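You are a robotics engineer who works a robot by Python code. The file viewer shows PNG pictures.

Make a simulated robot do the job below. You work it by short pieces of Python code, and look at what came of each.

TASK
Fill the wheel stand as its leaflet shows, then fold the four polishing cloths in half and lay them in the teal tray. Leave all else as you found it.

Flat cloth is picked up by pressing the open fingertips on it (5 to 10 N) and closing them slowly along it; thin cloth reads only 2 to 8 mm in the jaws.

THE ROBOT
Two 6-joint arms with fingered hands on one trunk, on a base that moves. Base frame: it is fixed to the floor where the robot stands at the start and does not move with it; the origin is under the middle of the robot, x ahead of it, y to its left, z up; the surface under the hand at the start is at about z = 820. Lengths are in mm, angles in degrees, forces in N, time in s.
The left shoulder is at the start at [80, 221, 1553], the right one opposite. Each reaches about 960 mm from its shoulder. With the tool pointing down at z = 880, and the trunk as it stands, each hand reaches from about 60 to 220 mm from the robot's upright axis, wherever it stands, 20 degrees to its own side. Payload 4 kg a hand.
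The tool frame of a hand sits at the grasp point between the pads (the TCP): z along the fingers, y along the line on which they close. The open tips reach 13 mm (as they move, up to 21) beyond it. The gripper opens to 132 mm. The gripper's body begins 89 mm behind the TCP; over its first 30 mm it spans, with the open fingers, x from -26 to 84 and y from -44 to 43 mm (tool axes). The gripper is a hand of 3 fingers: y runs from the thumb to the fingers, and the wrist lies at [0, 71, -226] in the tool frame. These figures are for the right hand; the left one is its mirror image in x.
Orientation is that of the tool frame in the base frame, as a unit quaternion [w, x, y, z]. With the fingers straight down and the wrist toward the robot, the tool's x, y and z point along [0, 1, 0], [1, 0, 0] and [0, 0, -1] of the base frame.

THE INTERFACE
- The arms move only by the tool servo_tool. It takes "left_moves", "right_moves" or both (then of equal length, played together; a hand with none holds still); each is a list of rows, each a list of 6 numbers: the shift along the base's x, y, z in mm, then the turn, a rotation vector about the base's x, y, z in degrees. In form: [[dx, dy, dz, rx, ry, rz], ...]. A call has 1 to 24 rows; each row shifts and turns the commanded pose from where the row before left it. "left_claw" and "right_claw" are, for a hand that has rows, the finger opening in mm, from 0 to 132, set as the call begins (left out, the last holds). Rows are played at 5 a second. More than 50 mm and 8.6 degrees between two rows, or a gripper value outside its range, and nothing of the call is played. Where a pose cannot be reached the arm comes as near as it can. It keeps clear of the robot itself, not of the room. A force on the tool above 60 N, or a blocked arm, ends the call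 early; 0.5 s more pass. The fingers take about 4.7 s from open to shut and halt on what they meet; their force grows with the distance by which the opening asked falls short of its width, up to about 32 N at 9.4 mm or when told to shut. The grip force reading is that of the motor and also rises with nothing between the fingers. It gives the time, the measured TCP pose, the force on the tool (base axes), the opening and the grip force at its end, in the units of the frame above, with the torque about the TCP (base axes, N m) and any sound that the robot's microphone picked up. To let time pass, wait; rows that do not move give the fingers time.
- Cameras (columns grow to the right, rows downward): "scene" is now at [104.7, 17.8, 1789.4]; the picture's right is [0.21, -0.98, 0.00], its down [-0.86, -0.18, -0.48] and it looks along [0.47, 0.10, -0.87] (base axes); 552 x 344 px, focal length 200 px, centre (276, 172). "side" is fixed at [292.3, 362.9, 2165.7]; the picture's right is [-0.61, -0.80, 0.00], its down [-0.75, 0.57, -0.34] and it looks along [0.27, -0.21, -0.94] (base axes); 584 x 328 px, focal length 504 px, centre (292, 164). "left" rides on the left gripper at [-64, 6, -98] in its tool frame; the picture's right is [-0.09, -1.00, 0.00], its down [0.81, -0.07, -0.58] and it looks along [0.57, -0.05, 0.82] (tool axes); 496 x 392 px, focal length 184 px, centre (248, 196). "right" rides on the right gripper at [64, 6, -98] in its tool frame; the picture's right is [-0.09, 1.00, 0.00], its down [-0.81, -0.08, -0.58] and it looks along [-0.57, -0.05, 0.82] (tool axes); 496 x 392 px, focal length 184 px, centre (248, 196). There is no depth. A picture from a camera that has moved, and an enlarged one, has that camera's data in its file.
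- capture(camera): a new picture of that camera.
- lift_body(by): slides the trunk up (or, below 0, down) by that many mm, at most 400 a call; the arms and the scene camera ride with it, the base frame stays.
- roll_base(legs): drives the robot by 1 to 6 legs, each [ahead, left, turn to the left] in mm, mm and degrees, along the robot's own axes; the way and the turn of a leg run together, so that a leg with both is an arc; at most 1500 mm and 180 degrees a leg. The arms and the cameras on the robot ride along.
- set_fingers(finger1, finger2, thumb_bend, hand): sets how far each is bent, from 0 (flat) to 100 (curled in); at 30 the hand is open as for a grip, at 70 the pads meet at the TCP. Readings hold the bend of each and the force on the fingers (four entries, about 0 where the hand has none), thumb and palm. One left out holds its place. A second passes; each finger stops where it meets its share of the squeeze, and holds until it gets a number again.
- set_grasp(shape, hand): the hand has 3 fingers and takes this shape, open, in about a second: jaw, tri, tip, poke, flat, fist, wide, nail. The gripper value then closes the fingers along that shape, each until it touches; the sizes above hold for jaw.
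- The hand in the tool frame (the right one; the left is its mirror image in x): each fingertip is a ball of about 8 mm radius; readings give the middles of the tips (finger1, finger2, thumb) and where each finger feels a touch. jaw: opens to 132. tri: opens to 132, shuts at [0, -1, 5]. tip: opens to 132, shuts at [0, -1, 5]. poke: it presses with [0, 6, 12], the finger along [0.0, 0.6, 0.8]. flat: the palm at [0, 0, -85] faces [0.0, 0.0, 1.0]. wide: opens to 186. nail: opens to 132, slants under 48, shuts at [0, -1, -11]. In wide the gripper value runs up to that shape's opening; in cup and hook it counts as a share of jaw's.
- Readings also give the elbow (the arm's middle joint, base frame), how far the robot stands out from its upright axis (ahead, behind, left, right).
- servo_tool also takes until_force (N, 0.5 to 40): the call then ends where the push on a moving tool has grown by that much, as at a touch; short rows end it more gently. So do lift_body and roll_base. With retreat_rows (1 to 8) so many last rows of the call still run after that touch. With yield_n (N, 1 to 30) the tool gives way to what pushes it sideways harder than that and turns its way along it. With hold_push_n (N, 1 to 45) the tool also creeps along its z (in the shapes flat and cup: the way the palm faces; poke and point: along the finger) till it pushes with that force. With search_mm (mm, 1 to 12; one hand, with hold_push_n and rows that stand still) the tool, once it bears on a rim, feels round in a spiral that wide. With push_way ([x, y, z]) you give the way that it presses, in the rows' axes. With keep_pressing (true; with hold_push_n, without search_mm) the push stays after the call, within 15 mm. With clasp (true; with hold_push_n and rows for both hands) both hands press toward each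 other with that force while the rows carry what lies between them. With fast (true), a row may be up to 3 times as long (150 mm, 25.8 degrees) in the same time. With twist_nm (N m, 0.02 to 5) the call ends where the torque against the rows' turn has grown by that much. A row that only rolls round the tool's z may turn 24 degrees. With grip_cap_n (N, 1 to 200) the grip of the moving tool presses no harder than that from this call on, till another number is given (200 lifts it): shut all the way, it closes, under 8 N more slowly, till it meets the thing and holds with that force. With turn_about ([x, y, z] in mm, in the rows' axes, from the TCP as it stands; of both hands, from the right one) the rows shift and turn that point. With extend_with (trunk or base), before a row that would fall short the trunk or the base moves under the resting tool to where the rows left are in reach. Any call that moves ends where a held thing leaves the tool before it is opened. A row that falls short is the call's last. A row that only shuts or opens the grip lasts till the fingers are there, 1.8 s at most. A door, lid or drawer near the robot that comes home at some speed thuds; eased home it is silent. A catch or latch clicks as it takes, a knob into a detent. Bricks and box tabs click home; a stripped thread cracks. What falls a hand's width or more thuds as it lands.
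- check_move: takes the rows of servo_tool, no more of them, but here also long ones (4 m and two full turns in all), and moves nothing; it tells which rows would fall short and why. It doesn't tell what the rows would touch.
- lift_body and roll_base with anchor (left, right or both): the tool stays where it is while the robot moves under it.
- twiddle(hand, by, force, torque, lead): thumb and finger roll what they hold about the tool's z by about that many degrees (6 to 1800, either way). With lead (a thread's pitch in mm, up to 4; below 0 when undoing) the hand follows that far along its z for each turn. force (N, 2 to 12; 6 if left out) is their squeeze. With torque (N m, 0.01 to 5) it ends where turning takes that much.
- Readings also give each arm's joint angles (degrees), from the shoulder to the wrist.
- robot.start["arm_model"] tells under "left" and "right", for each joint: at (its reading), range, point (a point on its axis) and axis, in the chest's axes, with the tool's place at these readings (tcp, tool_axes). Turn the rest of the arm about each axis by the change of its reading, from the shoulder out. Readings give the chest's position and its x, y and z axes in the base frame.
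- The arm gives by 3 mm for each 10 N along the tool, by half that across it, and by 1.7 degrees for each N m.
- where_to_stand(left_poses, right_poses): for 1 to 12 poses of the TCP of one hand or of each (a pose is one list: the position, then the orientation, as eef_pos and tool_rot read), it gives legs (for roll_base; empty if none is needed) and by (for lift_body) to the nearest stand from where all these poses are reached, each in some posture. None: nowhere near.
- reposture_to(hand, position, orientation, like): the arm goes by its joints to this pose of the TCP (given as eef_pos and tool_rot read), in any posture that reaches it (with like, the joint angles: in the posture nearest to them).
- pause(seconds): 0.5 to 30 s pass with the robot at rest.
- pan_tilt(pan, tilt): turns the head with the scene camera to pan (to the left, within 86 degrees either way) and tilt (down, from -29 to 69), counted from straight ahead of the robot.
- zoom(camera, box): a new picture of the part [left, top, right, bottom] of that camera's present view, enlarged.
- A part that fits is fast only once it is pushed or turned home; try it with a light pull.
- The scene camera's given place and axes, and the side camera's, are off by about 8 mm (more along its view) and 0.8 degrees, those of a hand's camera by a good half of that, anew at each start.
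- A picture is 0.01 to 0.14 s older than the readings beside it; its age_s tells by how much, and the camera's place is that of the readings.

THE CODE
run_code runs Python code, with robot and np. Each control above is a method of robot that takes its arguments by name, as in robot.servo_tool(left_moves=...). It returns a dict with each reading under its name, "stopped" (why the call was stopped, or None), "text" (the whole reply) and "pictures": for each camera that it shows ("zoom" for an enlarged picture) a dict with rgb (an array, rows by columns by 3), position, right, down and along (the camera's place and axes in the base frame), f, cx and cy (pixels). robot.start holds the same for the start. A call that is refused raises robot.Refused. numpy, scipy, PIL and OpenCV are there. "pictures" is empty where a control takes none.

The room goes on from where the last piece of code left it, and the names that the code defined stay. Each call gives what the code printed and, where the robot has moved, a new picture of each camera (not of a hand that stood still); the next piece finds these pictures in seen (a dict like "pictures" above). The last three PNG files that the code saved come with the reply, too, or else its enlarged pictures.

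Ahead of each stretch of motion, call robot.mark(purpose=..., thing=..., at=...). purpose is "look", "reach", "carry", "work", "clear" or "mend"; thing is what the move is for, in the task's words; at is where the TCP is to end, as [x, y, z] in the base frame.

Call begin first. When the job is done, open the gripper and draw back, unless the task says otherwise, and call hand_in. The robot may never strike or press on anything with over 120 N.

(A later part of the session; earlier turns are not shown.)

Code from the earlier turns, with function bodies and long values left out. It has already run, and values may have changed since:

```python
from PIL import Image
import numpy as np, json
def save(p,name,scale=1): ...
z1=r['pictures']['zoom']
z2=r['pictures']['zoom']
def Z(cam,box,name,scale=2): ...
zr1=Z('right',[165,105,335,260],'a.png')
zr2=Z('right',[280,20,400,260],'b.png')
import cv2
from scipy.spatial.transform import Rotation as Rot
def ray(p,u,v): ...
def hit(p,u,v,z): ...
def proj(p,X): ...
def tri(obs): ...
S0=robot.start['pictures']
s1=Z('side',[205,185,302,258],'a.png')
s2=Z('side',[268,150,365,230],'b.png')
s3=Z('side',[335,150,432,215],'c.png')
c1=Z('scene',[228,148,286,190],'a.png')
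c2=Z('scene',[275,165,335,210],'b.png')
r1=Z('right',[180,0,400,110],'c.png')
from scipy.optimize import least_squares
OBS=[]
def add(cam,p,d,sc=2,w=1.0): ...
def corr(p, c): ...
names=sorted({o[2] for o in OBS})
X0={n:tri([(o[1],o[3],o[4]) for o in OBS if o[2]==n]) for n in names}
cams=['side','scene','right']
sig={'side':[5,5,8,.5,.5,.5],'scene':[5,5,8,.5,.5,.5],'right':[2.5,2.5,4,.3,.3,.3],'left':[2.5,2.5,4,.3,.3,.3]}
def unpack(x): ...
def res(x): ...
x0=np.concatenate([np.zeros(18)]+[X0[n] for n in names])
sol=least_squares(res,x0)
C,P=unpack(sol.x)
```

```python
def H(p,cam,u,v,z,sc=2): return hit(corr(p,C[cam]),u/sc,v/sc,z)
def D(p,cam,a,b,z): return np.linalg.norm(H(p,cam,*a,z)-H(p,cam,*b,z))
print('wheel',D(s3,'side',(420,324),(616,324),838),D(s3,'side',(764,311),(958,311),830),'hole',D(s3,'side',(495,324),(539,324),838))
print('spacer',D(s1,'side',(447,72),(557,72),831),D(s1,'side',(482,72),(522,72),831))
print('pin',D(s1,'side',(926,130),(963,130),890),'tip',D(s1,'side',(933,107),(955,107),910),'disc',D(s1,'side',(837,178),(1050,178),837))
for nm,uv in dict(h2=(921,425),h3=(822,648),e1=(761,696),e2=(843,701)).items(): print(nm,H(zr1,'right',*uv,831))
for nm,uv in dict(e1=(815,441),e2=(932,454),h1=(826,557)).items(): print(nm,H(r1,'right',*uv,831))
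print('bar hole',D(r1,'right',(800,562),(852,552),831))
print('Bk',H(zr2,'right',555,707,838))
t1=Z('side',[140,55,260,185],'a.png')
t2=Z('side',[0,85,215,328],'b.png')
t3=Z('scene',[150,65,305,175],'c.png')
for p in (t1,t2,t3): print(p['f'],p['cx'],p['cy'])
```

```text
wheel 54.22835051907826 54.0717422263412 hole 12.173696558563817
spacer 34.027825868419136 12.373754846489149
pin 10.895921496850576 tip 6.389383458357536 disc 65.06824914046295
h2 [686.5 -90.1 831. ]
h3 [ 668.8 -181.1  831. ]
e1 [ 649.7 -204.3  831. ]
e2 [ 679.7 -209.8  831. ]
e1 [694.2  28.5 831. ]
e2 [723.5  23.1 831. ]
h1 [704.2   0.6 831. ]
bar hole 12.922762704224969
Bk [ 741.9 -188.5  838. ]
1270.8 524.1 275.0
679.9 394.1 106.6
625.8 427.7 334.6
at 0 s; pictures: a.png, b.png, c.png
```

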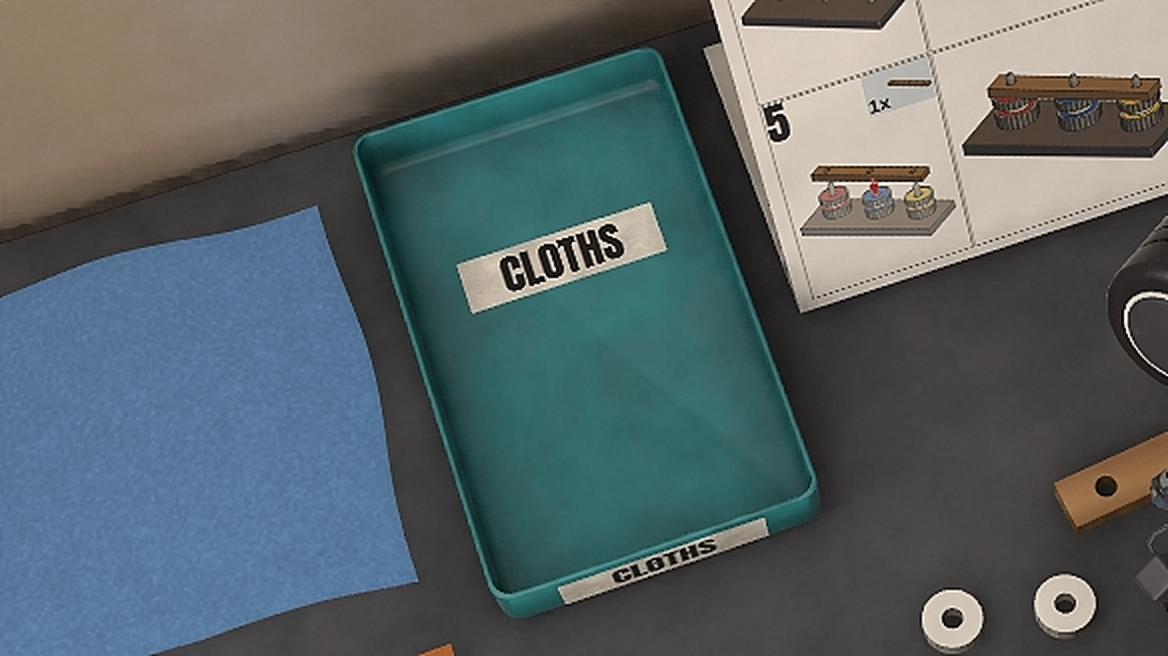

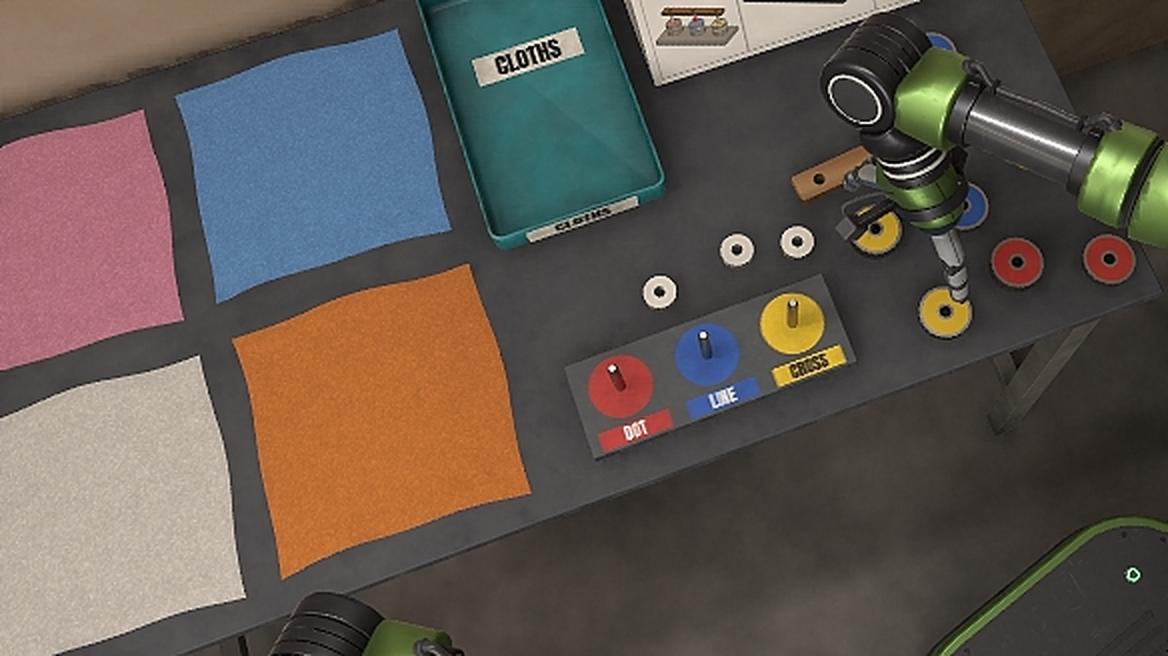

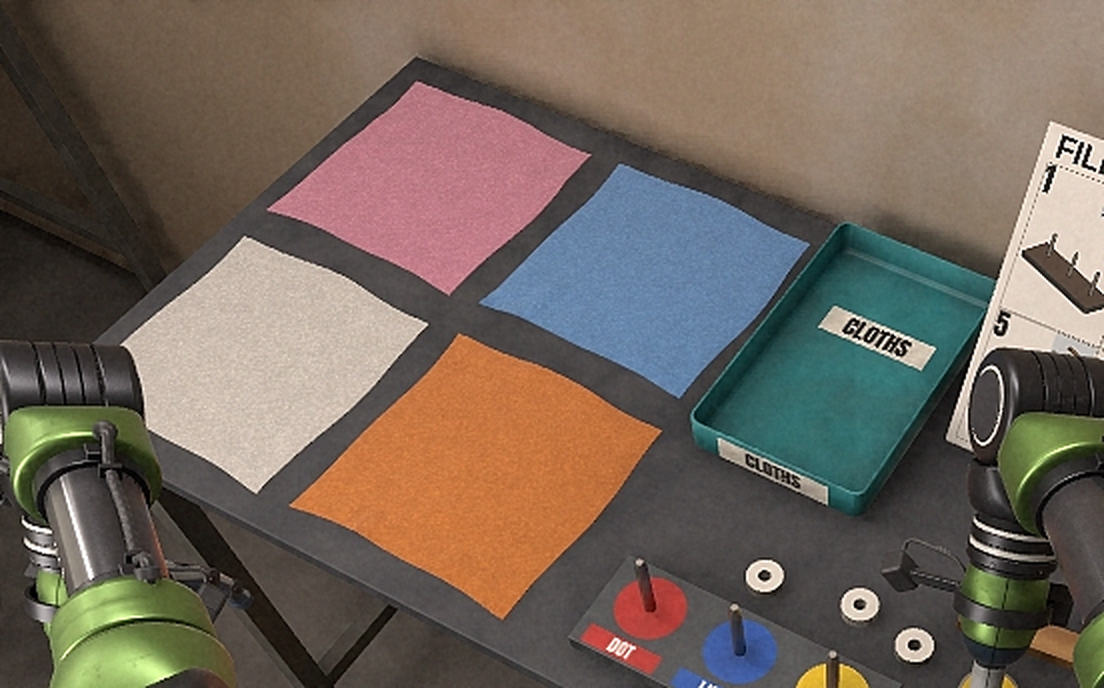

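```python
ZT=819
CL={}
for nm,pts in dict(pink=[(416,81),(592,154),(449,294),(266,210)],blue=[(621,164),(809,243),(681,398),(480,303)],white=[(246,236),(429,324),(257,493)],orange=[(459,334),(662,431),(503,618),(290,507)]).items():
    CL[nm]=np.array([H(t3,'scene',*q,ZT+1) for q in pts]); print(nm,CL[nm][:,:2].tolist().__repr__()[:0],CL[nm][:,:2].ravel())
for nm,pts in dict(blue=[(175,96),(398,30),(451,231),(217,303)],orange=[(233,340),(470,264),(531,493),(282,580)],white=[(199,355),(246,597)],pink=[(144,109),(184,320)]).items():
    print('side',nm,np.array([H(t2,'side',*q,ZT+1) for q in pts])[:,:2].ravel())
def T2(a,b): return tri([(corr(a[0],C[a[1]]),a[2]/2,a[3]/2),(corr(b[0],C[b[1]]),b[2]/2,b[3]/2)])
print('tray rim',T2((t1,'side',358,138),(t3,'scene',842,224)),T2((t1,'side',502,596),(t3,'scene',693,418)),T2((t1,'side',812,491),(t3,'scene',862,494)))
print('tray far right',H(t1,'side',652,48,860))
print('leaflet bottom',H(t1,'side',802,312,ZT),H(z1,'side',492,205,ZT,1))
print('leaflet top',tri([(corr(z1,C['side']),62,64),(corr(z2,C['scene']),146,24)]), )
print('table',H(t3,'scene',415,57,ZT),H(s3,'side',1060,430,ZT),H(t2,'side',150,645,ZT),H(z1,'side',540,290,ZT,1))
print('leaflet top right',H(z2,'scene',440,131,1080,1))
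```

```text
pink  [1295.6  775.  1221.   536.1  980.6  615.9 1054.8  853.3]
blue  [1212.5  499.4 1137.9  265.4  897.7  341.8  975.6  580.1]
white  [1013.   857.2  936.1  620.8  697.9  700.2]
orange  [929.9 586.1 853.2 348.7 616.4 428.3 689.4 663.3]
side blue [1212.1  499.2 1134.3  262.   895.6  343.   974.7  578. ]
side orange [929.8 584.3 852.4 346.9 615.1 427.5 690.7 663.8]
side white [936.8 619.6 697.7 699.2]
side pink [1218.5  533.7  979.   613.9]
tray rim [1131.   225.2  862.2] [843.7 310.9 860.1] [794.6 138.2 854.3]
tray far right [1081.3   50.9  860. ]
leaflet bottom [903.6  71.9 819. ] [ 778.4 -328.9  819. ]
leaflet top [1044.    30.3 1083.8]
table [1338.1  793.1  819. ] [ 392.4 -210.8  819. ] [714.3 793.3 819. ] [ 665.1 -301.2  819. ]
leaflet top right [ 927.5 -372.1 1080. ]
at 0 s; pictures: none, as the robot has not moved
```

```python
AM=robot.start['arm_model']
IDX=[0,1,3,4,5,6]
def rod(a,t):
    K=np.array([[0,-a[2],a[1]],[a[2],0,-a[0]],[-a[1],a[0],0]]);return np.eye(3)+np.sin(t)*K+(1-np.cos(t))*K@K
MOD={}
for h in ('left','right'):
    m=AM[h];ax=np.array(m['axis'],float)[IDX];ax/=np.linalg.norm(ax,axis=1)[:,None]
    T=np.array(m['tool_axes']).T;U,_,Vt=np.linalg.svd(T)
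    MOD[h]=dict(ax=ax,pt=np.array(m['point'],float)[IDX],at=np.array(m['at'])[IDX],rg=np.array(m['range'])[IDX],tcp=np.array(m['tcp']),R=U@Vt)
def fk(h,q):
    m=MOD[h];R=np.eye(3);t=np.zeros(3);A=[];Pp=[]
    for i in range(6):
        A.append(R@m['ax'][i]);Pp.append(R@m['pt'][i]+t)
        Ri=rod(m['ax'][i],np.radians(q[i]-m['at'][i]));ti=m['pt'][i]-Ri@m['pt'][i]
        t=R@ti+t;R=R@Ri
    return R@m['tcp']+t,R@m['R'],np.array(A),np.array(Pp)
def ik(h,p,R,q0,it=60):
    q=np.array(q0,float);m=MOD[h]
    for k in range(it):
        pp,RR,A,Pp=fk(h,q)
        e=np.r_[p-pp,200*Rot.from_matrix(R@RR.T).as_rotvec()]
        if np.linalg.norm(e)<0.05: break
        J=np.r_[np.cross(A,pp-Pp).T,200*A.T]
        dq=np.degrees(np.linalg.solve(J.T@J+25*np.eye(6),J.T@e))
        dq*=min(1,20/max(1e-9,np.abs(dq).max()))
        q=np.clip(q+dq,m['rg'][:,0],m['rg'][:,1])
    return q,np.linalg.norm(e)
TH=-17.8
def Rz(a): return Rot.from_euler('z',a,degrees=True).as_matrix()
def W(u,v,z): return Rz(TH)@np.array([u,v,z],float)
def Tb(p): return Rz(-TH)@np.array(p,float)
RD=np.array([[0,1,0],[1,0,0],[0,0,-1.]]).T
def RT(yaw): return Rz(TH+yaw)@RD   # yaw relative to table
def tochest(st,p,R):
    # st: x,y,heading,chest z
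    Rb=Rz(st[2]);c=np.array([st[0],st[1],0])+Rb@np.array([7.4,2.7,0])+[0,0,st[3]]
    return Rb.T@(np.array(p)-c),Rb.T@R
def margin(h,q):
    m=MOD[h];return min((q-m['rg'][:,0]).min(),(m['rg'][:,1]-q).min())
def chain(h,st,poses,q0):
    out=[];q=q0
    for p,R in poses:
        q,e=ik(h,*tochest(st,p,R),q);out.append((q,e))
    return out
P['Bk']=np.array([741.9,-188.5,838]);P['bar']=np.array([686.5,-90.1,831])
for n in ['Rk','Bk','Yk','sp1','sp2','sp3','Rn','Bn','Yn','bar','pR','pB','pY']: print(n,Tb(P[n]))
import time
t0=time.time()
keys=[('Rn',828),('Bk',830),('Bk',940),('pR',845),('pR',950),('sp1',828),('Yn',828)]
for (bu,bv,hd) in [(-2.7,0,17.5),(0,150,0),(0,300,0),(80,300,0),(80,400,0)]:
  for cz in (1450,1350,1250):
    b=W(bu,bv,0);st=(b[0],b[1],TH+hd,cz);row=[]
    for yaw in (0,-45,-90,-135,-180):
        q=MOD['right']['at']
        ps=[(np.array([*P['Yk'][:2],950]),RT(a)) for a in np.linspace(0,yaw,5)]
        q=chain('right',st,ps,q)[-1][0]
        o=chain('right',st,[(np.array([*P[n][:2],z]),RT(yaw)) for n,z in keys],q)
        row.append((round(max(e for _,e in o)),round(min(margin('right',q) for q,_ in o))))
    print(bu,bv,hd,cz,row)
print(time.time()-t0)
```

```text
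Rk [512.4  55.1 838.2]
Bk [764.   47.3 838. ]
Yk [595.4 180.6 838.2]
sp1 [606.9 413.2 831.1]
sp2 [623.8 323.4 831.1]
sp3 [611.3 261.1 831.1]
Rn [485.8 -38.9 830.4]
Bn [592.   82.6 830.4]
Yn [489.6 143.3 830.4]
bar [681.2 124.1 831. ]
pR [523.4 480.  910.5]
pB [525.7 388.3 910.5]
pY [527.9 296.5 910.5]
-2.7 0 17.5 1450 [(1022, 0), (940, 0), (254, 0), (137, 0), (368, 0)]
-2.7 0 17.5 1350 [(192, 0), (89, 0), (219, 0), (137, 0), (331, 0)]
-2.7 0 17.5 1250 [(545, 0), (118, 0), (188, 0), (122, 0), (849, 0)]
0 150 0 1450 [(140, 0), (603, 0), (1126, 0), (1136, 0), (339, 0)]
0 150 0 1350 [(985, 0), (100, 0), (24, 7), (67, 0), (897, 0)]
0 150 0 1250 [(1122, 0), (358, 0), (24, 0), (59, 0), (296, 0)]
0 300 0 1450 [(1128, 0), (1052, 0), (1042, 0), (506, 0), (1067, 0)]
0 300 0 1350 [(204, 0), (947, 0), (30, 0), (20, 0), (215, 0)]
0 300 0 1250 [(361, 0), (252, 0), (85, 0), (22, 0), (187, 0)]
80 300 0 1450 [(1264, 0), (681, 0), (47, 4), (48, 0), (264, 0)]
80 300 0 1350 [(241, 0), (199, 0), (51, 0), (44, 0), (226, 0)]
80 300 0 1250 [(457, 0), (302, 0), (121, 0), (42, 0), (196, 0)]
80 400 0 1450 [(1113, 0), (1118, 0), (1130, 0), (8, 0), (222, 0)]
80 400 0 1350 [(250, 0), (214, 0), (85, 0), (13, 0), (190, 0)]
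80 400 0 1250 [(439, 0), (359, 0), (156, 0), (17, 0), (163, 0)]
6.621382713317871
at 0 s; pictures: none, as the robot has not moved
```

```python
def sub1(a,p,q):
    p=p-a*(a@p);q=q-a*(a@q);return np.arctan2(a@np.cross(p,q),p@q)
def wrap(a): return (a+180)%360-180
def aik(h,p,R):
    m=MOD[h];ax=m['ax'];pt=m['pt'];w0=pt[4]
    w=p+R@(m['R'].T@(w0-m['tcp']))
    S=pt[1];E=pt[2]
    t1=sub1(ax[0],w0-pt[0],w-pt[0])
    R1=rod(ax[0],t1);wl=R1.T@(w-pt[0])+pt[0]
    a=np.linalg.norm(E-S);b=np.linalg.norm(w0-E);d=np.linalg.norm(wl-S)
    c=(d*d-a*a-b*b)/(2*a*b)
    if c>1: return [],a+b-d
    fl=np.arccos(max(-1,c));fl0=sub1(ax[2],E-S,w0-E)
    t4=np.sign(fl0)*fl-fl0
    R4=rod(ax[2],t4);w4=R4@(w0-E)+E
    t2=sub1(ax[1],w4-S,wl-S);R2=rod(ax[1],t2)
    Rw=(R1@R2@R4).T@R@m['R'].T
    v=Rw@ax[5];a1,a2=ax[3],ax[4];pp=ax[5]
    k=a1@a2;al=(k*(a2@pp)-a1@v)/(k*k-1);be=(k*(a1@v)-a2@pp)/(k*k-1)
    cr=np.cross(a1,a2);g2=(1-al*al-be*be-2*al*be*k)/(cr@cr)
    out=[]
    for s in (1,-1):
        cc=al*a1+be*a2+s*np.sqrt(max(0,g2))*cr
        t6=sub1(a2,pp,cc);t5=sub1(a1,cc,v)
        R7=(rod(a1,t5)@rod(a2,t6)).T@Rw
        t7=sub1(ax[5],a2,R7@a2)
        out.append(wrap(m['at']+np.degrees([t1,t2,t4,t5,t6,t7])))
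    out.sort(key=lambda q:q[4])
    return out,a+b-d
def mg(h,st,p,R,br=0):
    o,d=aik(h,*tochest(st,p,R))
    if not o: return d-1,None
    return margin(h,o[br]),o[br]
print(aik('right',MOD['right']['tcp'],MOD['right']['R']),aik('left',MOD['left']['tcp'],MOD['left']['R']))
# map: right hand, radial distance from shoulder straight ahead
for drop in (750,650,550,450,350):
  print('drop',drop)
  for yaw in (0,-45,-90,-135,-160,160,135,90,45):
    print('%5d'%yaw,' '.join('%4d'%mg('right',(0,0,0,830+drop),[82+r,-221,830],Rz(yaw)@RD)[0] for r in range(200,851,50)))
```

```text
([array([ -21.9,   39.9,   38.9,   15.5, -115.7,   24. ]), array([ -21.9,   39.9,   38.9, -164.5,  115.7, -156. ])], np.float64(19.51308110002708)) ([array([  40.8,   32. ,   52.8,  -27.4, -114.4,  -45.7]), array([ 40.8,  32. ,  52.8, 152.6, 114.4, 134.3])], np.float64(44.95005573847061))
drop 750
    0    4    4    4    7   13  -18  -54  -91 -130 -170 -211 -253 -295 -338
  -45   10   10   11   13   18   -5  -41  -77 -116 -155 -195 -237 -279 -322
  -90   29   30   31   32   35   39   -7  -42  -79 -117 -156 -197 -238 -280
 -135   38   44   51   58   63   57   42   -5  -41  -77 -116 -155 -195 -237
 -160   35   40   36   34   32   33   35   26  -28  -64 -102 -141 -181 -222
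  160   35   39   35   33   32   32   34   26  -28  -64 -102 -141 -181 -222
  135   38   44   51   58   63   57   42   -5  -41  -77 -116 -155 -195 -237
   90   29   30   31   32   35   39   -7  -42  -79 -117 -156 -197 -238 -280
   45   10   10   11   13   18   -5  -40  -77 -116 -155 -195 -237 -279 -322
drop 650
    0  -12  -13  -13  -11   -9   -4    5  -31  -73 -115 -159 -203 -247 -293
  -45   -4   -4   -4   -3   -1    2    9  -16  -57  -99 -142 -186 -230 -275
  -90   16   17   17   18   20   22   26   32  -17  -58 -101 -144 -187 -232
 -135   32   36   41   47   48   50   52   55   40  -16  -57  -99 -142 -186
 -160   29   29   26   24   23   22   22   23   26   -1  -42  -84 -127 -170
  160   29   29   25   23   22   22   22   23   25   -1  -42  -84 -127 -170
  135   32   36   41   47   49   50   52   55   40  -16  -57  -99 -142 -186
   90   16   17   18   19   20   22   26   32  -17  -58 -101 -144 -187 -232
   45   -4   -4   -4   -3   -1    2    9  -15  -57  -99 -142 -186 -230 -275
drop 550
    0  -28  -30  -29  -28  -26  -22  -17   -8  -24  -69 -115 -161 -208 -255
  -45  -19  -19  -19  -17  -15  -12   -8   -2   -7  -52  -97 -144 -190 -237
  -90    3    4    5    6    7    9   12   16   22   -9  -54  -99 -145 -191
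 -135   14   19   24   30   34   36   38   41   45   47   -7  -52  -98 -144
 -160   13   17   20   18   17   16   16   17   18   20   24  -36  -81 -127
  160   12   17   19   17   16   16   16   17   18   19   24  -36  -81 -127
  135   14   19   24   30   35   36   38   41   45   47   -7  -52  -98 -144
   90    4    4    5    6    7   10   12   16   22   -9  -54  -99 -145 -191
   45  -19  -19  -19  -17  -15  -12   -8   -2   -7  -52  -97 -144 -190 -237
drop 450
    0  -47  -47  -46  -44  -42  -38  -33  -26  -14  -34  -81 -130 -178 -226
  -45  -34  -33  -32  -30  -28  -25  -21  -16   -8  -16  -63 -111 -159 -208
  -90   -9   -8   -7   -6   -4   -1    1    5    9   17  -17  -65 -113 -161
 -135    0    4   10   17   20   21   24   27   31   37   44  -16  -63 -111
 -160   -2    2    8   13   12   12   12   12   13   14   17   18  -46  -94
  160   -2    2    8   12   12   11   12   12   13   14   16   18  -46  -94
  135    0    4   10   17   20   22   24   27   31   37   44  -16  -63 -111
   90   -9   -8   -7   -5   -3   -1    1    5   10   17  -17  -65 -113 -161
   45  -34  -33  -32  -30  -28  -25  -21  -16   -8  -16  -63 -111 -159 -208
drop 350
    0  -61  -63  -64  -60  -57  -52  -46  -40  -30  -10  -59 -109 -158 -208
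  -45  -44  -42  -41  -40  -38  -35  -32  -27  -21   -9  -41  -90 -139 -189
  -90  -23  -21  -19  -17  -14  -11   -8   -4    0    6   17  -42  -91 -141
 -135  -13   -6    0    2    5    7   11   15   19   25   32   28  -41  -90
 -160  -16   -9   -2    5    7    7    8    9   10   11   13   15  -23  -73
  160  -16   -9   -2    5    7    7    8    9   10   11   12   15  -23  -73
  135  -13   -6    0    2    5    8   11   15   19   25   32   28  -41  -90
   90  -22  -20  -18  -16  -14  -11   -8   -4    0    6   17  -42  -91 -141
   45  -43  -42  -41  -39  -37  -35  -31  -27  -20   -9  -41  -90 -139 -189
at 0 s; pictures: none, as the robot has not moved
```

```python
b1=Z('right',[0,0,200,200],'a.png')
b2=Z('scene',[130,120,350,320],'b.png')
b3=Z('left',[0,60,330,392],'c.png')
print(tri([(corr(S0['side'],C['side']),419,297),(corr(S0['scene'],C['scene']),296,279),(S0['right'],156,135)]))
for p in (b1,b2,b3): print(p['f'],p['cx'],p['cy'])
```

```text
[ 161.1 -135.9  264.7]
359.9 486.1 384.2
344.2 337.9 89.4
216.8 292.8 160.6
at 0 s; pictures: a.png, b.png, c.png
```

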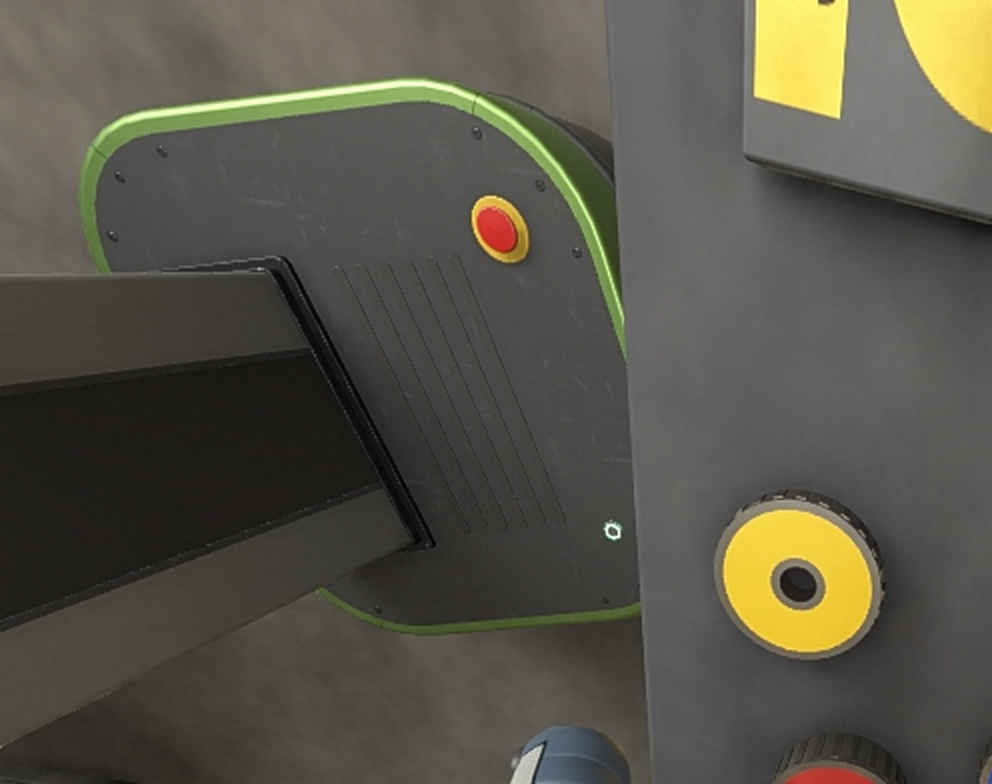

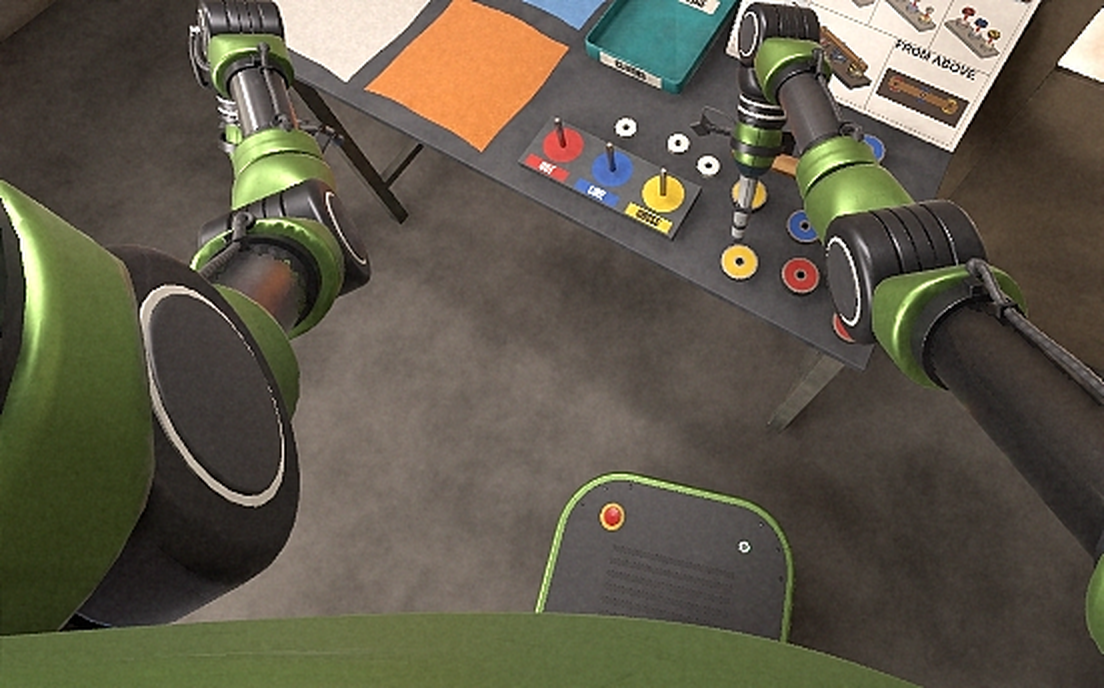

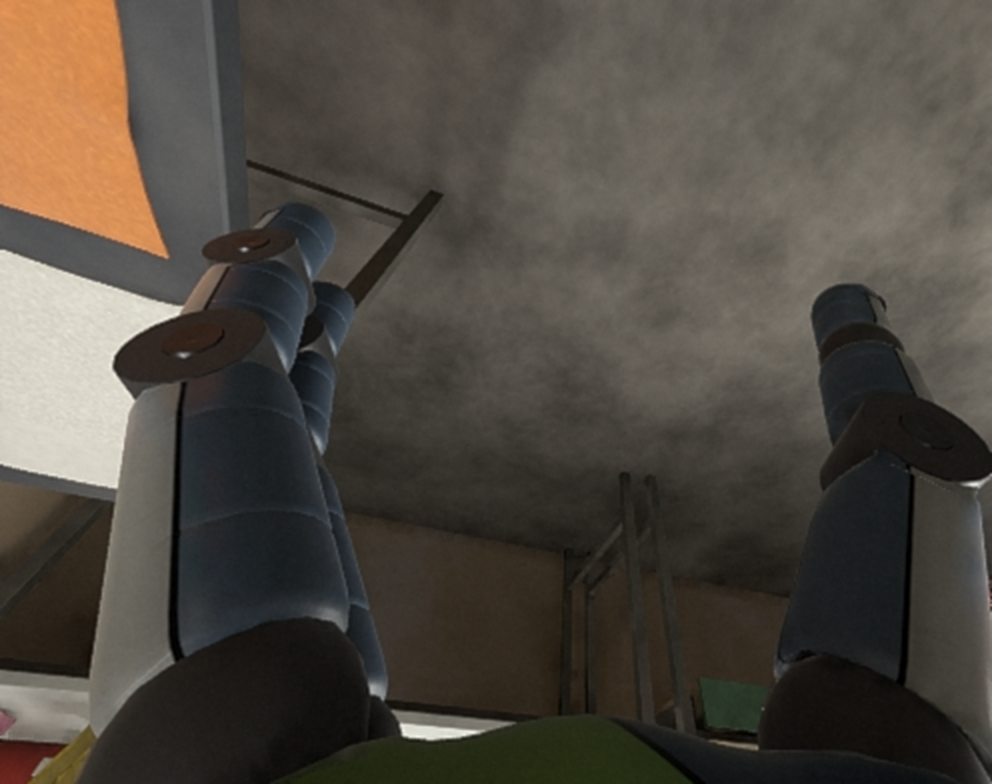

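```python
for uv in [(660,478),(560,520),(793,570),(720,490)]: print('base',H(b2,'scene',*uv,265))
print('column',H(b1,'right',285,260,265),H(b1,'right',432,547,265))
print('legs',Tb(H(b2,'scene',404,220,0)),Tb(H(b2,'scene',775,428,0)),Tb(hit(b3,218,96,0)))
def stand(bu,bv,hd,cz):
    b=W(bu,bv,0);return (b[0],b[1],TH+hd,cz)
def best(h,st,p,yaws):
    v=[(mg(h,st,p,RT(y))[0],y) for y in yaws];return max(v)
res_=[]
for hd in (-15,0,17):
 for bu in (120,170,220,260):
  for bv in (450,520,590,660,720):
   for cz in (1553,1490,1430):
    st=stand(bu,bv,hd,cz);ms=[]
    for n in ('Rn','Bk','Yk','sp1','Yn'):
        ms.append(max(min(mg('right',st,[*P[n][:2],z],RT(y))[0] for z in (828,930)) for y in (-120,-150,-180)))
    for n in ('pR','pY'):
        ms.append(max(min(mg('right',st,[*P[n][:2],z],RT(y))[0] for z in (845,945)) for y in (-120,-150,-180)))
    ms.append(min(mg('right',st,[*P['bar'][:2],z],RT(-173))[0] for z in (828,930)))
    o=[mg('right',st,[*P['pB'][:2],z],RT(-178.6)) for z in (890,945)]
    ms.append(min(a for a,_ in o))
    res_.append((min(ms),hd,bu,bv,cz,np.round(ms),None if o[0][1] is None else o[0][1]))
res_.sort(key=lambda r:-r[0])
for r in res_[:12]: print(r)
```

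```text
base [246.4  51.  265. ]
base [131.2 228.  265. ]
base [ 139.4 -234.9  265. ]
base [249.4 -72.6 265. ]
column [-38.7 123.  265. ] [ -42.3 -136.6  265. ]
legs [ 464.6 1109.     0. ] [479.7 -53.7   0. ] [ 464.5 1110.6    0. ]
(np.float64(27.692538283090755), -15, 260, 520, 1553, array([37., 32., 41., 42., 31., 34., 30., 33., 28.]), array([ -45.5,  -26.7,  108.6,  -24.6,  -48.5, -140. ]))
(np.float64(26.368983915072988), 17, 120, 450, 1553, array([26., 29., 41., 42., 33., 38., 31., 28., 29.]), array([ -15.7,  -22.6,  105.9,  -25.6,  -50.8, -138.2]))
(np.float64(26.117523443332573), 0, 220, 520, 1553, array([34., 37., 39., 39., 30., 32., 28., 36., 26.]), array([ -29.8,  -30.3,  110.6,  -24.8,  -46.8, -139.9]))
(np.float64(24.91644150991442), 0, 220, 450, 1553, array([37., 45., 36., 37., 29., 38., 27., 25., 30.]), array([ -46. ,  -23.9,  106.8,  -32.6,  -56.9, -123.7]))
(np.float64(24.162932509776795), 0, 260, 450, 1553, array([32., 42., 32., 38., 27., 36., 24., 28., 28.]), array([ -54.6,  -27.7,  109.2,  -36.2,  -60.5, -114.4]))
(np.float64(23.627942484183336), 0, 260, 520, 1553, array([29., 39., 36., 34., 29., 29., 25., 40., 24.]), array([ -37.9,  -35.2,  113. ,  -30.8,  -48.3, -128.8]))
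(np.float64(22.00822274935956), 0, 170, 450, 1553, array([42., 33., 41., 37., 32., 42., 32., 22., 34.]), array([ -37.9,  -18.4,  102.9,  -28.1,  -54.2, -133.1]))
(np.float64(21.25572432134399), -15, 220, 520, 1553, array([40., 27., 44., 46., 34., 38., 34., 30., 21.]), array([ -40.5,  -21.5,  105.2,  -20.6,  -48.3, -147. ]))
(np.float64(21.09846977477548), -15, 260, 450, 1553, array([40., 47., 37., 36., 29., 35., 29., 21., 33.]), array([ -60. ,  -20.3,  104.4,  -31.7,  -57.3, -125.4]))
(np.float64(20.621297048602628), 17, 120, 450, 1490, array([26., 38., 31., 35., 23., 28., 21., 24., 21.]), array([ -15.7,  -23.9,  117.4,  -22.7,  -60.1, -143.2]))
(np.float64(19.19660602674901), -15, 220, 450, 1553, array([43., 31., 42., 35., 32., 40., 33., 19., 35.]), array([ -54. ,  -15.9,  101. ,  -28.5,  -55.2, -132.2]))
(np.float64(18.95544712689062), 0, 170, 520, 1553, array([39., 28., 42., 45., 34., 36., 32., 33., 19.]), array([ -23.3,  -23.7,  106.7,  -19.2,  -46.9, -149.5]))
at 0 s; pictures: none, as the robot has not moved
```

```python
def mgp(h,st,p,R,sg=1):
    m,q=mg(h,st,p,R)
    if q is not None and q[5]*sg<0: return -50
    return m
res_=[]
for hd in (0,):
 for bu in (170,210,250,290):
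  for bv in (580,620,660,700,740):
   for cz in (1553,1520,1490,1450):
    st=stand(bu,bv,hd,cz);ms=[]
    for n in ('Rn','Bk','sp1'):
        ms.append(max(min(mgp('right',st,[*P[n][:2],z],RT(y)) for z in (838,940)) for y in (-140,-160,-180,-200)))
    for n in ('pR','pY'):
        ms.append(max(min(mgp('right',st,[*P[n][:2],z],RT(y)) for z in (855,955)) for y in (-135,-150,-165,-180)))
    ms.append(min(mgp('right',st,[*P['bar'][:2],z],RT(-173)) for z in (838,940)))
    ms.append(min(mgp('right',st,[*P['pB'][:2],z],RT(-178.6)) for z in (900,955)))
    res_.append((round(min(ms)),hd,bu,bv,cz,np.round(ms)))
res_.sort(key=lambda r:-r[0])
for r in res_[:14]: print(r)
```

```text
(21, 0, 250, 660, 1553, array([28., 25., 32., 22., 27., 43., 21.]))
(20, 0, 290, 700, 1553, array([22., 25., 30., 20., 27., 39., 21.]))
(19, 0, 290, 660, 1553, array([23., 35., 29., 19., 25., 40., 19.]))
(17, 0, 250, 700, 1520, array([27., 27., 28., 17., 25., 38., 17.]))
(16, 0, 290, 740, 1520, array([22., 22., 25., 16., 25., 35., 17.]))
(15, 0, 210, 660, 1520, array([32., 20., 31., 19., 26., 42., 15.]))
(15, 0, 210, 700, 1490, array([31., 23., 28., 15., 23., 37., 15.]))
(15, 0, 250, 660, 1520, array([28., 37., 27., 16., 22., 39., 15.]))
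(14, 0, 290, 700, 1520, array([22., 34., 25., 14., 23., 35., 15.]))
(13, 0, 170, 700, 1450, array([36., 19., 25., 13., 21., 35., 13.]))
(13, 0, 210, 660, 1490, array([32., 35., 26., 14., 22., 38., 13.]))
(13, 0, 250, 740, 1490, array([26., 21., 24., 13., 22., 34., 14.]))
(13, 0, 290, 660, 1520, array([23., 46., 23., 14., 19., 36., 13.]))
(12, 0, 250, 700, 1490, array([27., 34., 24., 12., 20., 34., 12.]))
at 0 s; pictures: none, as the robot has not moved
```

```python
from scipy.interpolate import PchipInterpolator
ST=dict(robot.start)
def upd(r):
    for k,v in r.items():
        if k not in('pictures',): ST[k]=v
    return r
def pos(h): return np.array(ST[h+'_eef_pos'],float)
def rot(h):
    w,x,y,z=ST[h+'_tool_rot'];return Rot.from_quat([x,y,z,w]).as_matrix()
def curst():
    x,y,hd=ST['robot x, y, heading'];return (x,y,hd,ST['chest position'][2])
def yawof(R): 
    y=R[:,1];return np.degrees(np.arctan2(y[1],y[0]))-TH
def curve(p0,way,k=400):
    pts=np.array([p0]+list(way),float)
    if len(pts)==2: return pts[0]+np.linspace(0,1,k)[:,None]*(pts[1]-pts[0])
    s=np.r_[0,np.cumsum(np.maximum(1e-3,np.linalg.norm(np.diff(pts,axis=0),axis=1)))]
    return PchipInterpolator(s,pts)(np.linspace(0,s[-1],k))
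def ease(n,a=0.2):
    t=np.linspace(0,1,1001);v=np.minimum(1,np.minimum(t/a+0.25,(1-t)/a+0.15));s=np.r_[0,np.cumsum((v[1:]+v[:-1])/2)];s/=s[-1]
    return np.interp(np.linspace(0,1,n+1),t,s)
def plan(h,way,R1=None,n=None,vmax=46,wmax=8.2,r0=0.0,r1=1.0,p0=None,R0=None):
    p0=pos(h) if p0 is None else p0;R0=rot(h) if R0 is None else R0
    R1=R0 if R1 is None else R1
    c=curve(p0,way);L=np.r_[0,np.cumsum(np.linalg.norm(np.diff(c,axis=0),axis=1))]
    rv=Rot.from_matrix(R1@R0.T).as_rotvec()
    for m in ([n] if n else range(1,100)):
        s=ease(m);pp=np.stack([np.interp(s*L[-1],L,c[:,i]) for i in range(3)],1)
        f=np.clip((s-r0)/(r1-r0),0,1)
        dp=np.diff(pp,axis=0);dr=np.degrees(np.diff(f)[:,None]*rv)
        if np.linalg.norm(dp,axis=1).max()<=vmax and np.linalg.norm(dr,axis=1).max()<=wmax: break
    return np.c_[dp,dr]
def poses(h,rows,p0=None,R0=None):
    p=pos(h) if p0 is None else p0;R=rot(h) if R0 is None else R0;o=[]
    for r in rows:
        p=p+r[:3];R=Rot.from_rotvec(np.radians(r[3:])).as_matrix()@R;o.append((p,R))
    return o
def report(h,rows):
    o=[mg(h,curst(),p,R) for p,R in poses(h,rows)]
    print(h,len(rows),'rows; margins',[round(m) for m,_ in o],'end q',o[-1][1])
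def show(r,hs=('right',)):
    for h in hs:
        print(h,'t',r.get('time_s'),'stop',r.get('stopped'),'pos',pos(h),'tab',Tb(pos(h)),'yaw %.1f'%yawof(rot(h)),'zax',np.round(rot(h)[:,2],3).tolist(),'F',ST[h+'_contact_force'],'w',ST[h+'_width'],'grip',ST[h+'_finger_force'])
def servo(h,rows,claw=None,**kw):
    a={h+'_moves':np.round(np.array(rows,float),3).tolist()}
    if claw is not None: a[h+'_claw']=float(claw)
    r=upd(robot.servo_tool(**a,**kw));show(r,(h,));return r
tgt=np.array([*P['Rk'][:2],885])
rows=plan('right',[tgt],RT(-115))
report('right',rows)
print(robot.check_move(right_moves=rows.tolist())['text'])
print('other table',Tb(H(S0['scene'],'scene',160,107,0,1)),Tb(H(S0['scene'],'scene',133,48,800,1)),Tb(H(S0['scene'],'scene',0,135,800,1)))
```

```text
right 19 rows; margins [1, 1, 2, 4, 6, 9, 12, 16, 20, 24, 28, 33, 38, 43, 48, 53, 47, 42, 40] end q [-10.    1.1  83.6  28.5 -54.8 132.1]
every row is in reach
right fingertips at the last pose, as now bent (base frame): [[461.0, -167.0, 881.0], [444.0, -151.0, 881.0], [554.0, -50.0, 882.0]]
other table [1046.2 2179.6    0. ] [1007.  1916.4  800. ] [ -38.8 1876.2  800. ]
at 0 s; pictures: scene, side
```

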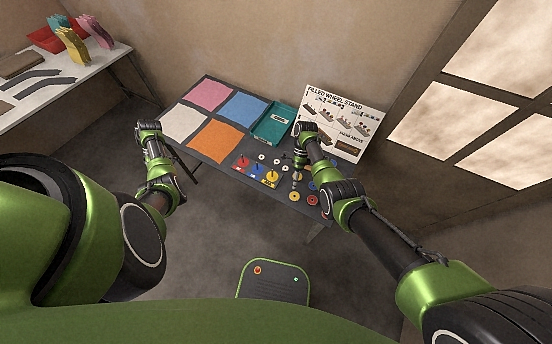

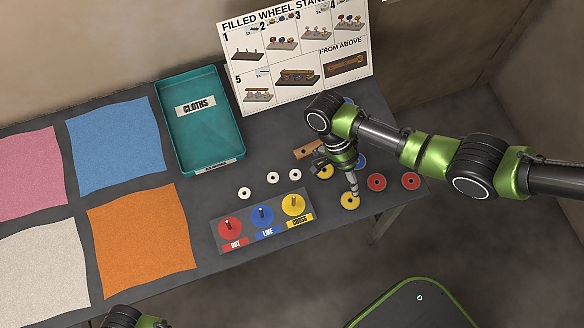

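```python
robot.mark(purpose='reach',thing='thick red wheel',at=tgt.tolist())
r=servo('right',rows,claw=76)
print(r['text'])
v1=Z('right',[124,60,372,256],'a.png')
```

```text
right t 5.2 stop None pos [ 502.9 -104.9  885.7] tab [510.9  53.9 885.7] yaw -115.0 zax [-0.003, 0.003, -1.0] F [0.4, 0.0, -0.2] w 75.7 grip 0.1
time_s: 5.2
left_eef_pos: [442.3, 593.6, 958.6]
left_tool_rot: [0.0, 0.708, 0.706, -0.001]
left_contact_force: [0.1, -0.2, 0.1]
left_wrist_torque: [0.03, 0.0, 0.0]
left_width: 131.9
left_finger_force: 0.0
left_shape: jaw
left_bend: [30.0, 30.0, 30.0]
left_finger forces: [0.0, 0.0, 0.1, 0.0, 0.0, 0.0]
left_fingertips: [[-12.3, 73.9, 5.8], [11.5, 73.9, 5.1], [0.1, -75.1, 4.3]]
left_joint angles: [40.8, 32.2, 0.0, 52.3, -27.4, -114.3, -45.6]
left_elbow: [256.0, 373.0, 1256.0]
right_eef_pos: [502.9, -104.9, 885.7]
right_tool_rot: [-0.001, 0.931, -0.365, -0.002]
right_contact_force: [0.4, 0.0, -0.2]
right_wrist_torque: [0.01, 0.07, 0.02]
right_width: 75.7
right_finger_force: 0.1
right_shape: jaw
right_bend: [47.0, 47.0, 47.0]
right_finger forces: [0.1, 0.0, 0.0, 0.0, 0.0, 0.0]
right_fingertips: [[11.6, 45.3, 4.3], [-11.6, 44.9, 5.1], [-0.3, -47.0, 4.3]]
right_joint angles: [-9.5, 0.4, 0.0, 84.8, 28.8, -55.2, 132.0]
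right_elbow: [120.0, -214.0, 1179.0]
right joints allow a turn about the tool's z of: [20.0, -120.0]
trunk travel left (down, up): [-806.0, 34.0]
robot x, y, heading: [-2.7, -0.2, -0.3]
stands out: [580.0, 290.0, 650.0, 300.0]
chest position: [3.5, 1.8, 1553.1]
chest axes: [[1.0, 0.0, -0.0023], [0.0, 1.0, -0.0012], [0.0023, 0.0012, 1.0]]
head pan, tilt: [12.1, 60.8]
at 5 s; pictures: scene, right, side, a.png
```

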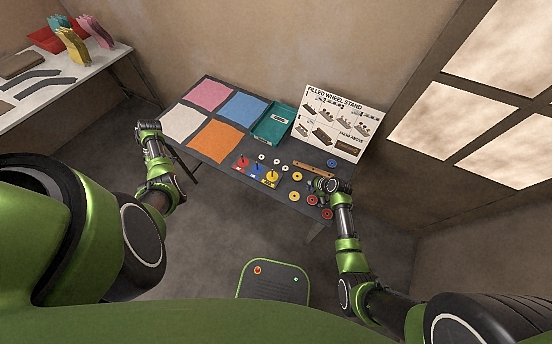

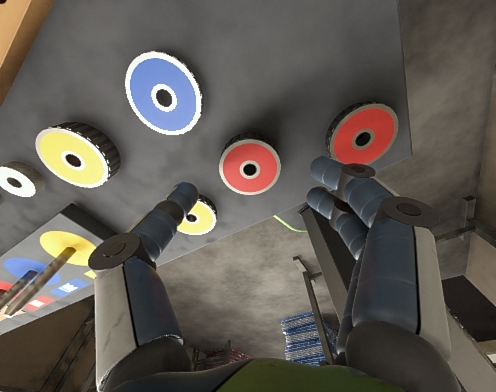

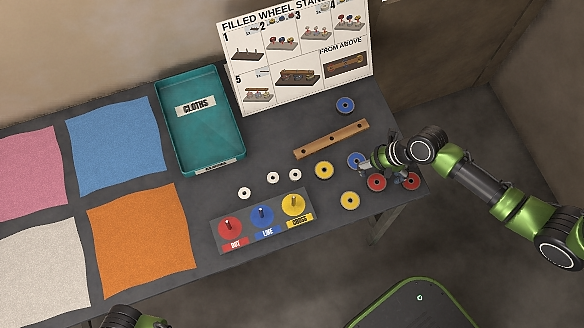

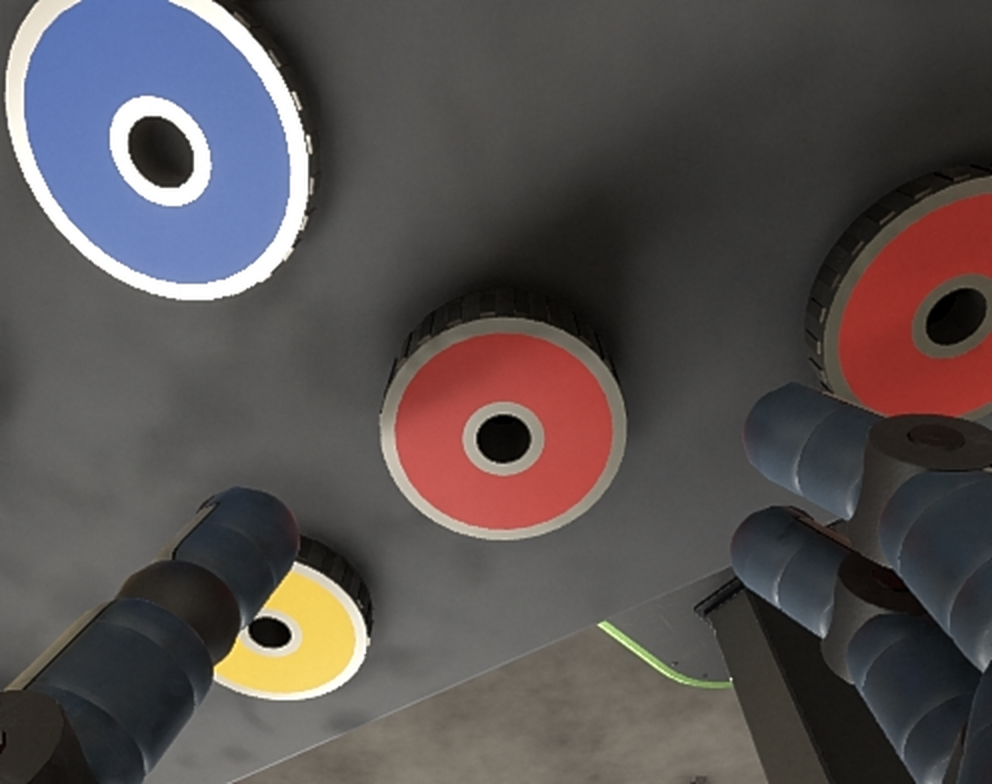

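```python
from scipy.ndimage import map_coordinates,gaussian_filter
def circ(q,X,r,win=3.0,sign=0,it=4,ang=None,Rp=None,ret=False):
    img=gaussian_filter(np.asarray(q['rgb'],float),(1,1,0));X=np.array(X,float)
    Rp=np.eye(3) if Rp is None else Rp
    th=np.linspace(0,2*np.pi,72,endpoint=False) if ang is None else np.radians(ang)
    e=np.stack([np.cos(th),np.sin(th)],1);E=e@Rp[:,:2].T
    for k in range(it):
        w=win if k<2 else min(win,1.2)
        rs=np.linspace(r-w,r+w,61)
        uv=proj(q,X+E[:,None,:]*rs[None,:,None])
        v=np.stack([map_coordinates(img[...,c],[uv[...,1]-.5,uv[...,0]-.5],order=1,mode='nearest') for c in range(3)],-1)
        g=np.gradient(v,axis=1);g=np.linalg.norm(g,axis=-1) if sign==0 else sign*g.sum(-1)
        rr=rs[np.argmax(g,1)];pts=e*rr[:,None]
        s=least_squares(lambda x:np.linalg.norm(pts-x[:2],axis=1)-x[2],[0,0,r],loss='cauchy',f_scale=0.2)
        X=X+Rp[:,:2]@s.x[:2];r=s.x[2]
    return X,r,float(np.mean(np.abs(s.fun)<0.35))
LAST={}
def cap(cam):
    p=robot.capture(camera=cam)['pictures'][cam];LAST[cam]=p;return p
def zat(cam,X,half=18,name=None):
    p=corr(LAST[cam],C[cam]);u,v=proj(p,X);d=(np.array(X)-p['position'])@p['along']
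    hh,ww=p['rgb'].shape[:2]
    if d<=0 or not(3<u<ww-3 and 3<v<hh-3): return None
    s=max(half*p['f']/d*1.3,hh/12);sw=s*ww/hh
    box=[int(max(0,u-sw)),int(max(0,v-s)),int(min(ww,u+sw)),int(min(hh,v+s))]
    z=robot.zoom(camera=cam,box=box)['pictures']['zoom']
    if name: save(z,name,2)
    return z
TILES=[]
def tile(q,X,r,label=''):
    im=np.ascontiguousarray(q['rgb']).astype(np.uint8).copy();th=np.linspace(0,6.283,24)
    uv=proj(q,X+r*np.stack([np.cos(th),np.sin(th),0*th],1));c=proj(q,X);s=int(max(20,np.abs(uv-c).max()*2.2))
    M=np.array([[80/s,0,80-(c[0]-.5)*80/s],[0,80/s,80-(c[1]-.5)*80/s]]);t=cv2.warpAffine(im,M,(160,160),flags=cv2.INTER_CUBIC)
    for a in uv: cv2.circle(t,tuple(np.round((a-c)*80/s+80).astype(int).tolist()),1,(0,255,0),-1)
    cv2.putText(t,label,(2,12),0,0.45,(255,0,255),1);TILES.append(t)
def flush(name='t.png'):
    if not TILES: return
    T=TILES+[np.zeros((160,160,3),np.uint8)]*(-len(TILES)%6)
    Image.fromarray(np.vstack([np.hstack(T[i:i+6]) for i in range(0,len(T),6)])).save(name);TILES.clear()
def meas(cam,n,r=6.15,sign=1,win=3.0,keep=True,X=None,minq=0.7):
    X=P[n] if X is None else X
    z=zat(cam,X)
    if z is None: return None
    q=corr(z,C[cam]);Y,rr,ql=circ(q,X,r,win,sign);tile(q,Y,rr,cam[:2]+' '+n)
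    ok=ql>minq and abs(rr-r)<0.7
    print(cam,n,np.round(Y,1),'r %.2f q %.2f'%(rr,ql),'' if ok else 'REJ')
    if ok and keep:
        u,v=proj(q,Y);OBS.append((cam,{k:b for k,b in z.items() if k!='rgb'},n,u,v,1.0))
    return Y if ok else None
P['h2']=np.array([686.5,-90.1,831]);P['h3']=np.array([668.8,-181.1,831])
add('right',zr1,dict(h2=(921,425),h3=(822,648)))
for c in ('right','side','scene'): cap(c)
for n in ('Rk','Bn','Rn','Yk','sp3','Yn'): meas('right',n)
for c in ('side','scene'):
    for n in ('Bk','h1','h2','h3','Yk','Rn'): meas(c,n,win=4)
flush()
```

```text
right Rk [ 508.1 -107.   838.2] r 6.08 q 0.46 REJ
right Bn [ 591.3 -102.8  830.4] r 4.23 q 0.47 REJ
right Rn [ 450.3 -185.6  830.4] r 6.29 q 0.36 REJ
right Yk [625.  -10.8 838.2] r 4.69 q 0.46 REJ
right Yn [512.7 -12.3 830.4] r 6.17 q 0.49 REJ
side Bk [ 743.3 -186.9  838. ] r 5.99 q 1.00 
side h1 [703.8   0.4 830.9] r 6.43 q 0.99 
side h2 [686.2 -89.8 831. ] r 6.41 q 0.96 
side h3 [ 668.6 -179.9  831. ] r 6.40 q 0.94 
side Yk [621.9 -10.2 838.2] r 6.03 q 0.99 
side Rn [ 450.4 -185.6  830.4] r 6.02 q 0.97 
scene Bk [ 743.7 -186.5  838. ] r 5.79 q 0.76 
scene h1 [704.1   0.9 830.9] r 6.24 q 0.78 
scene h2 [686.6 -89.2 831. ] r 6.23 q 0.75 
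scene h3 [ 669.1 -179.5  831. ] r 6.18 q 0.74 
scene Yk [621.8 -10.  838.2] r 5.80 q 0.83 
scene Rn [ 450.3 -185.7  830.4] r 5.86 q 0.85
at 5 s; pictures: t.png
```

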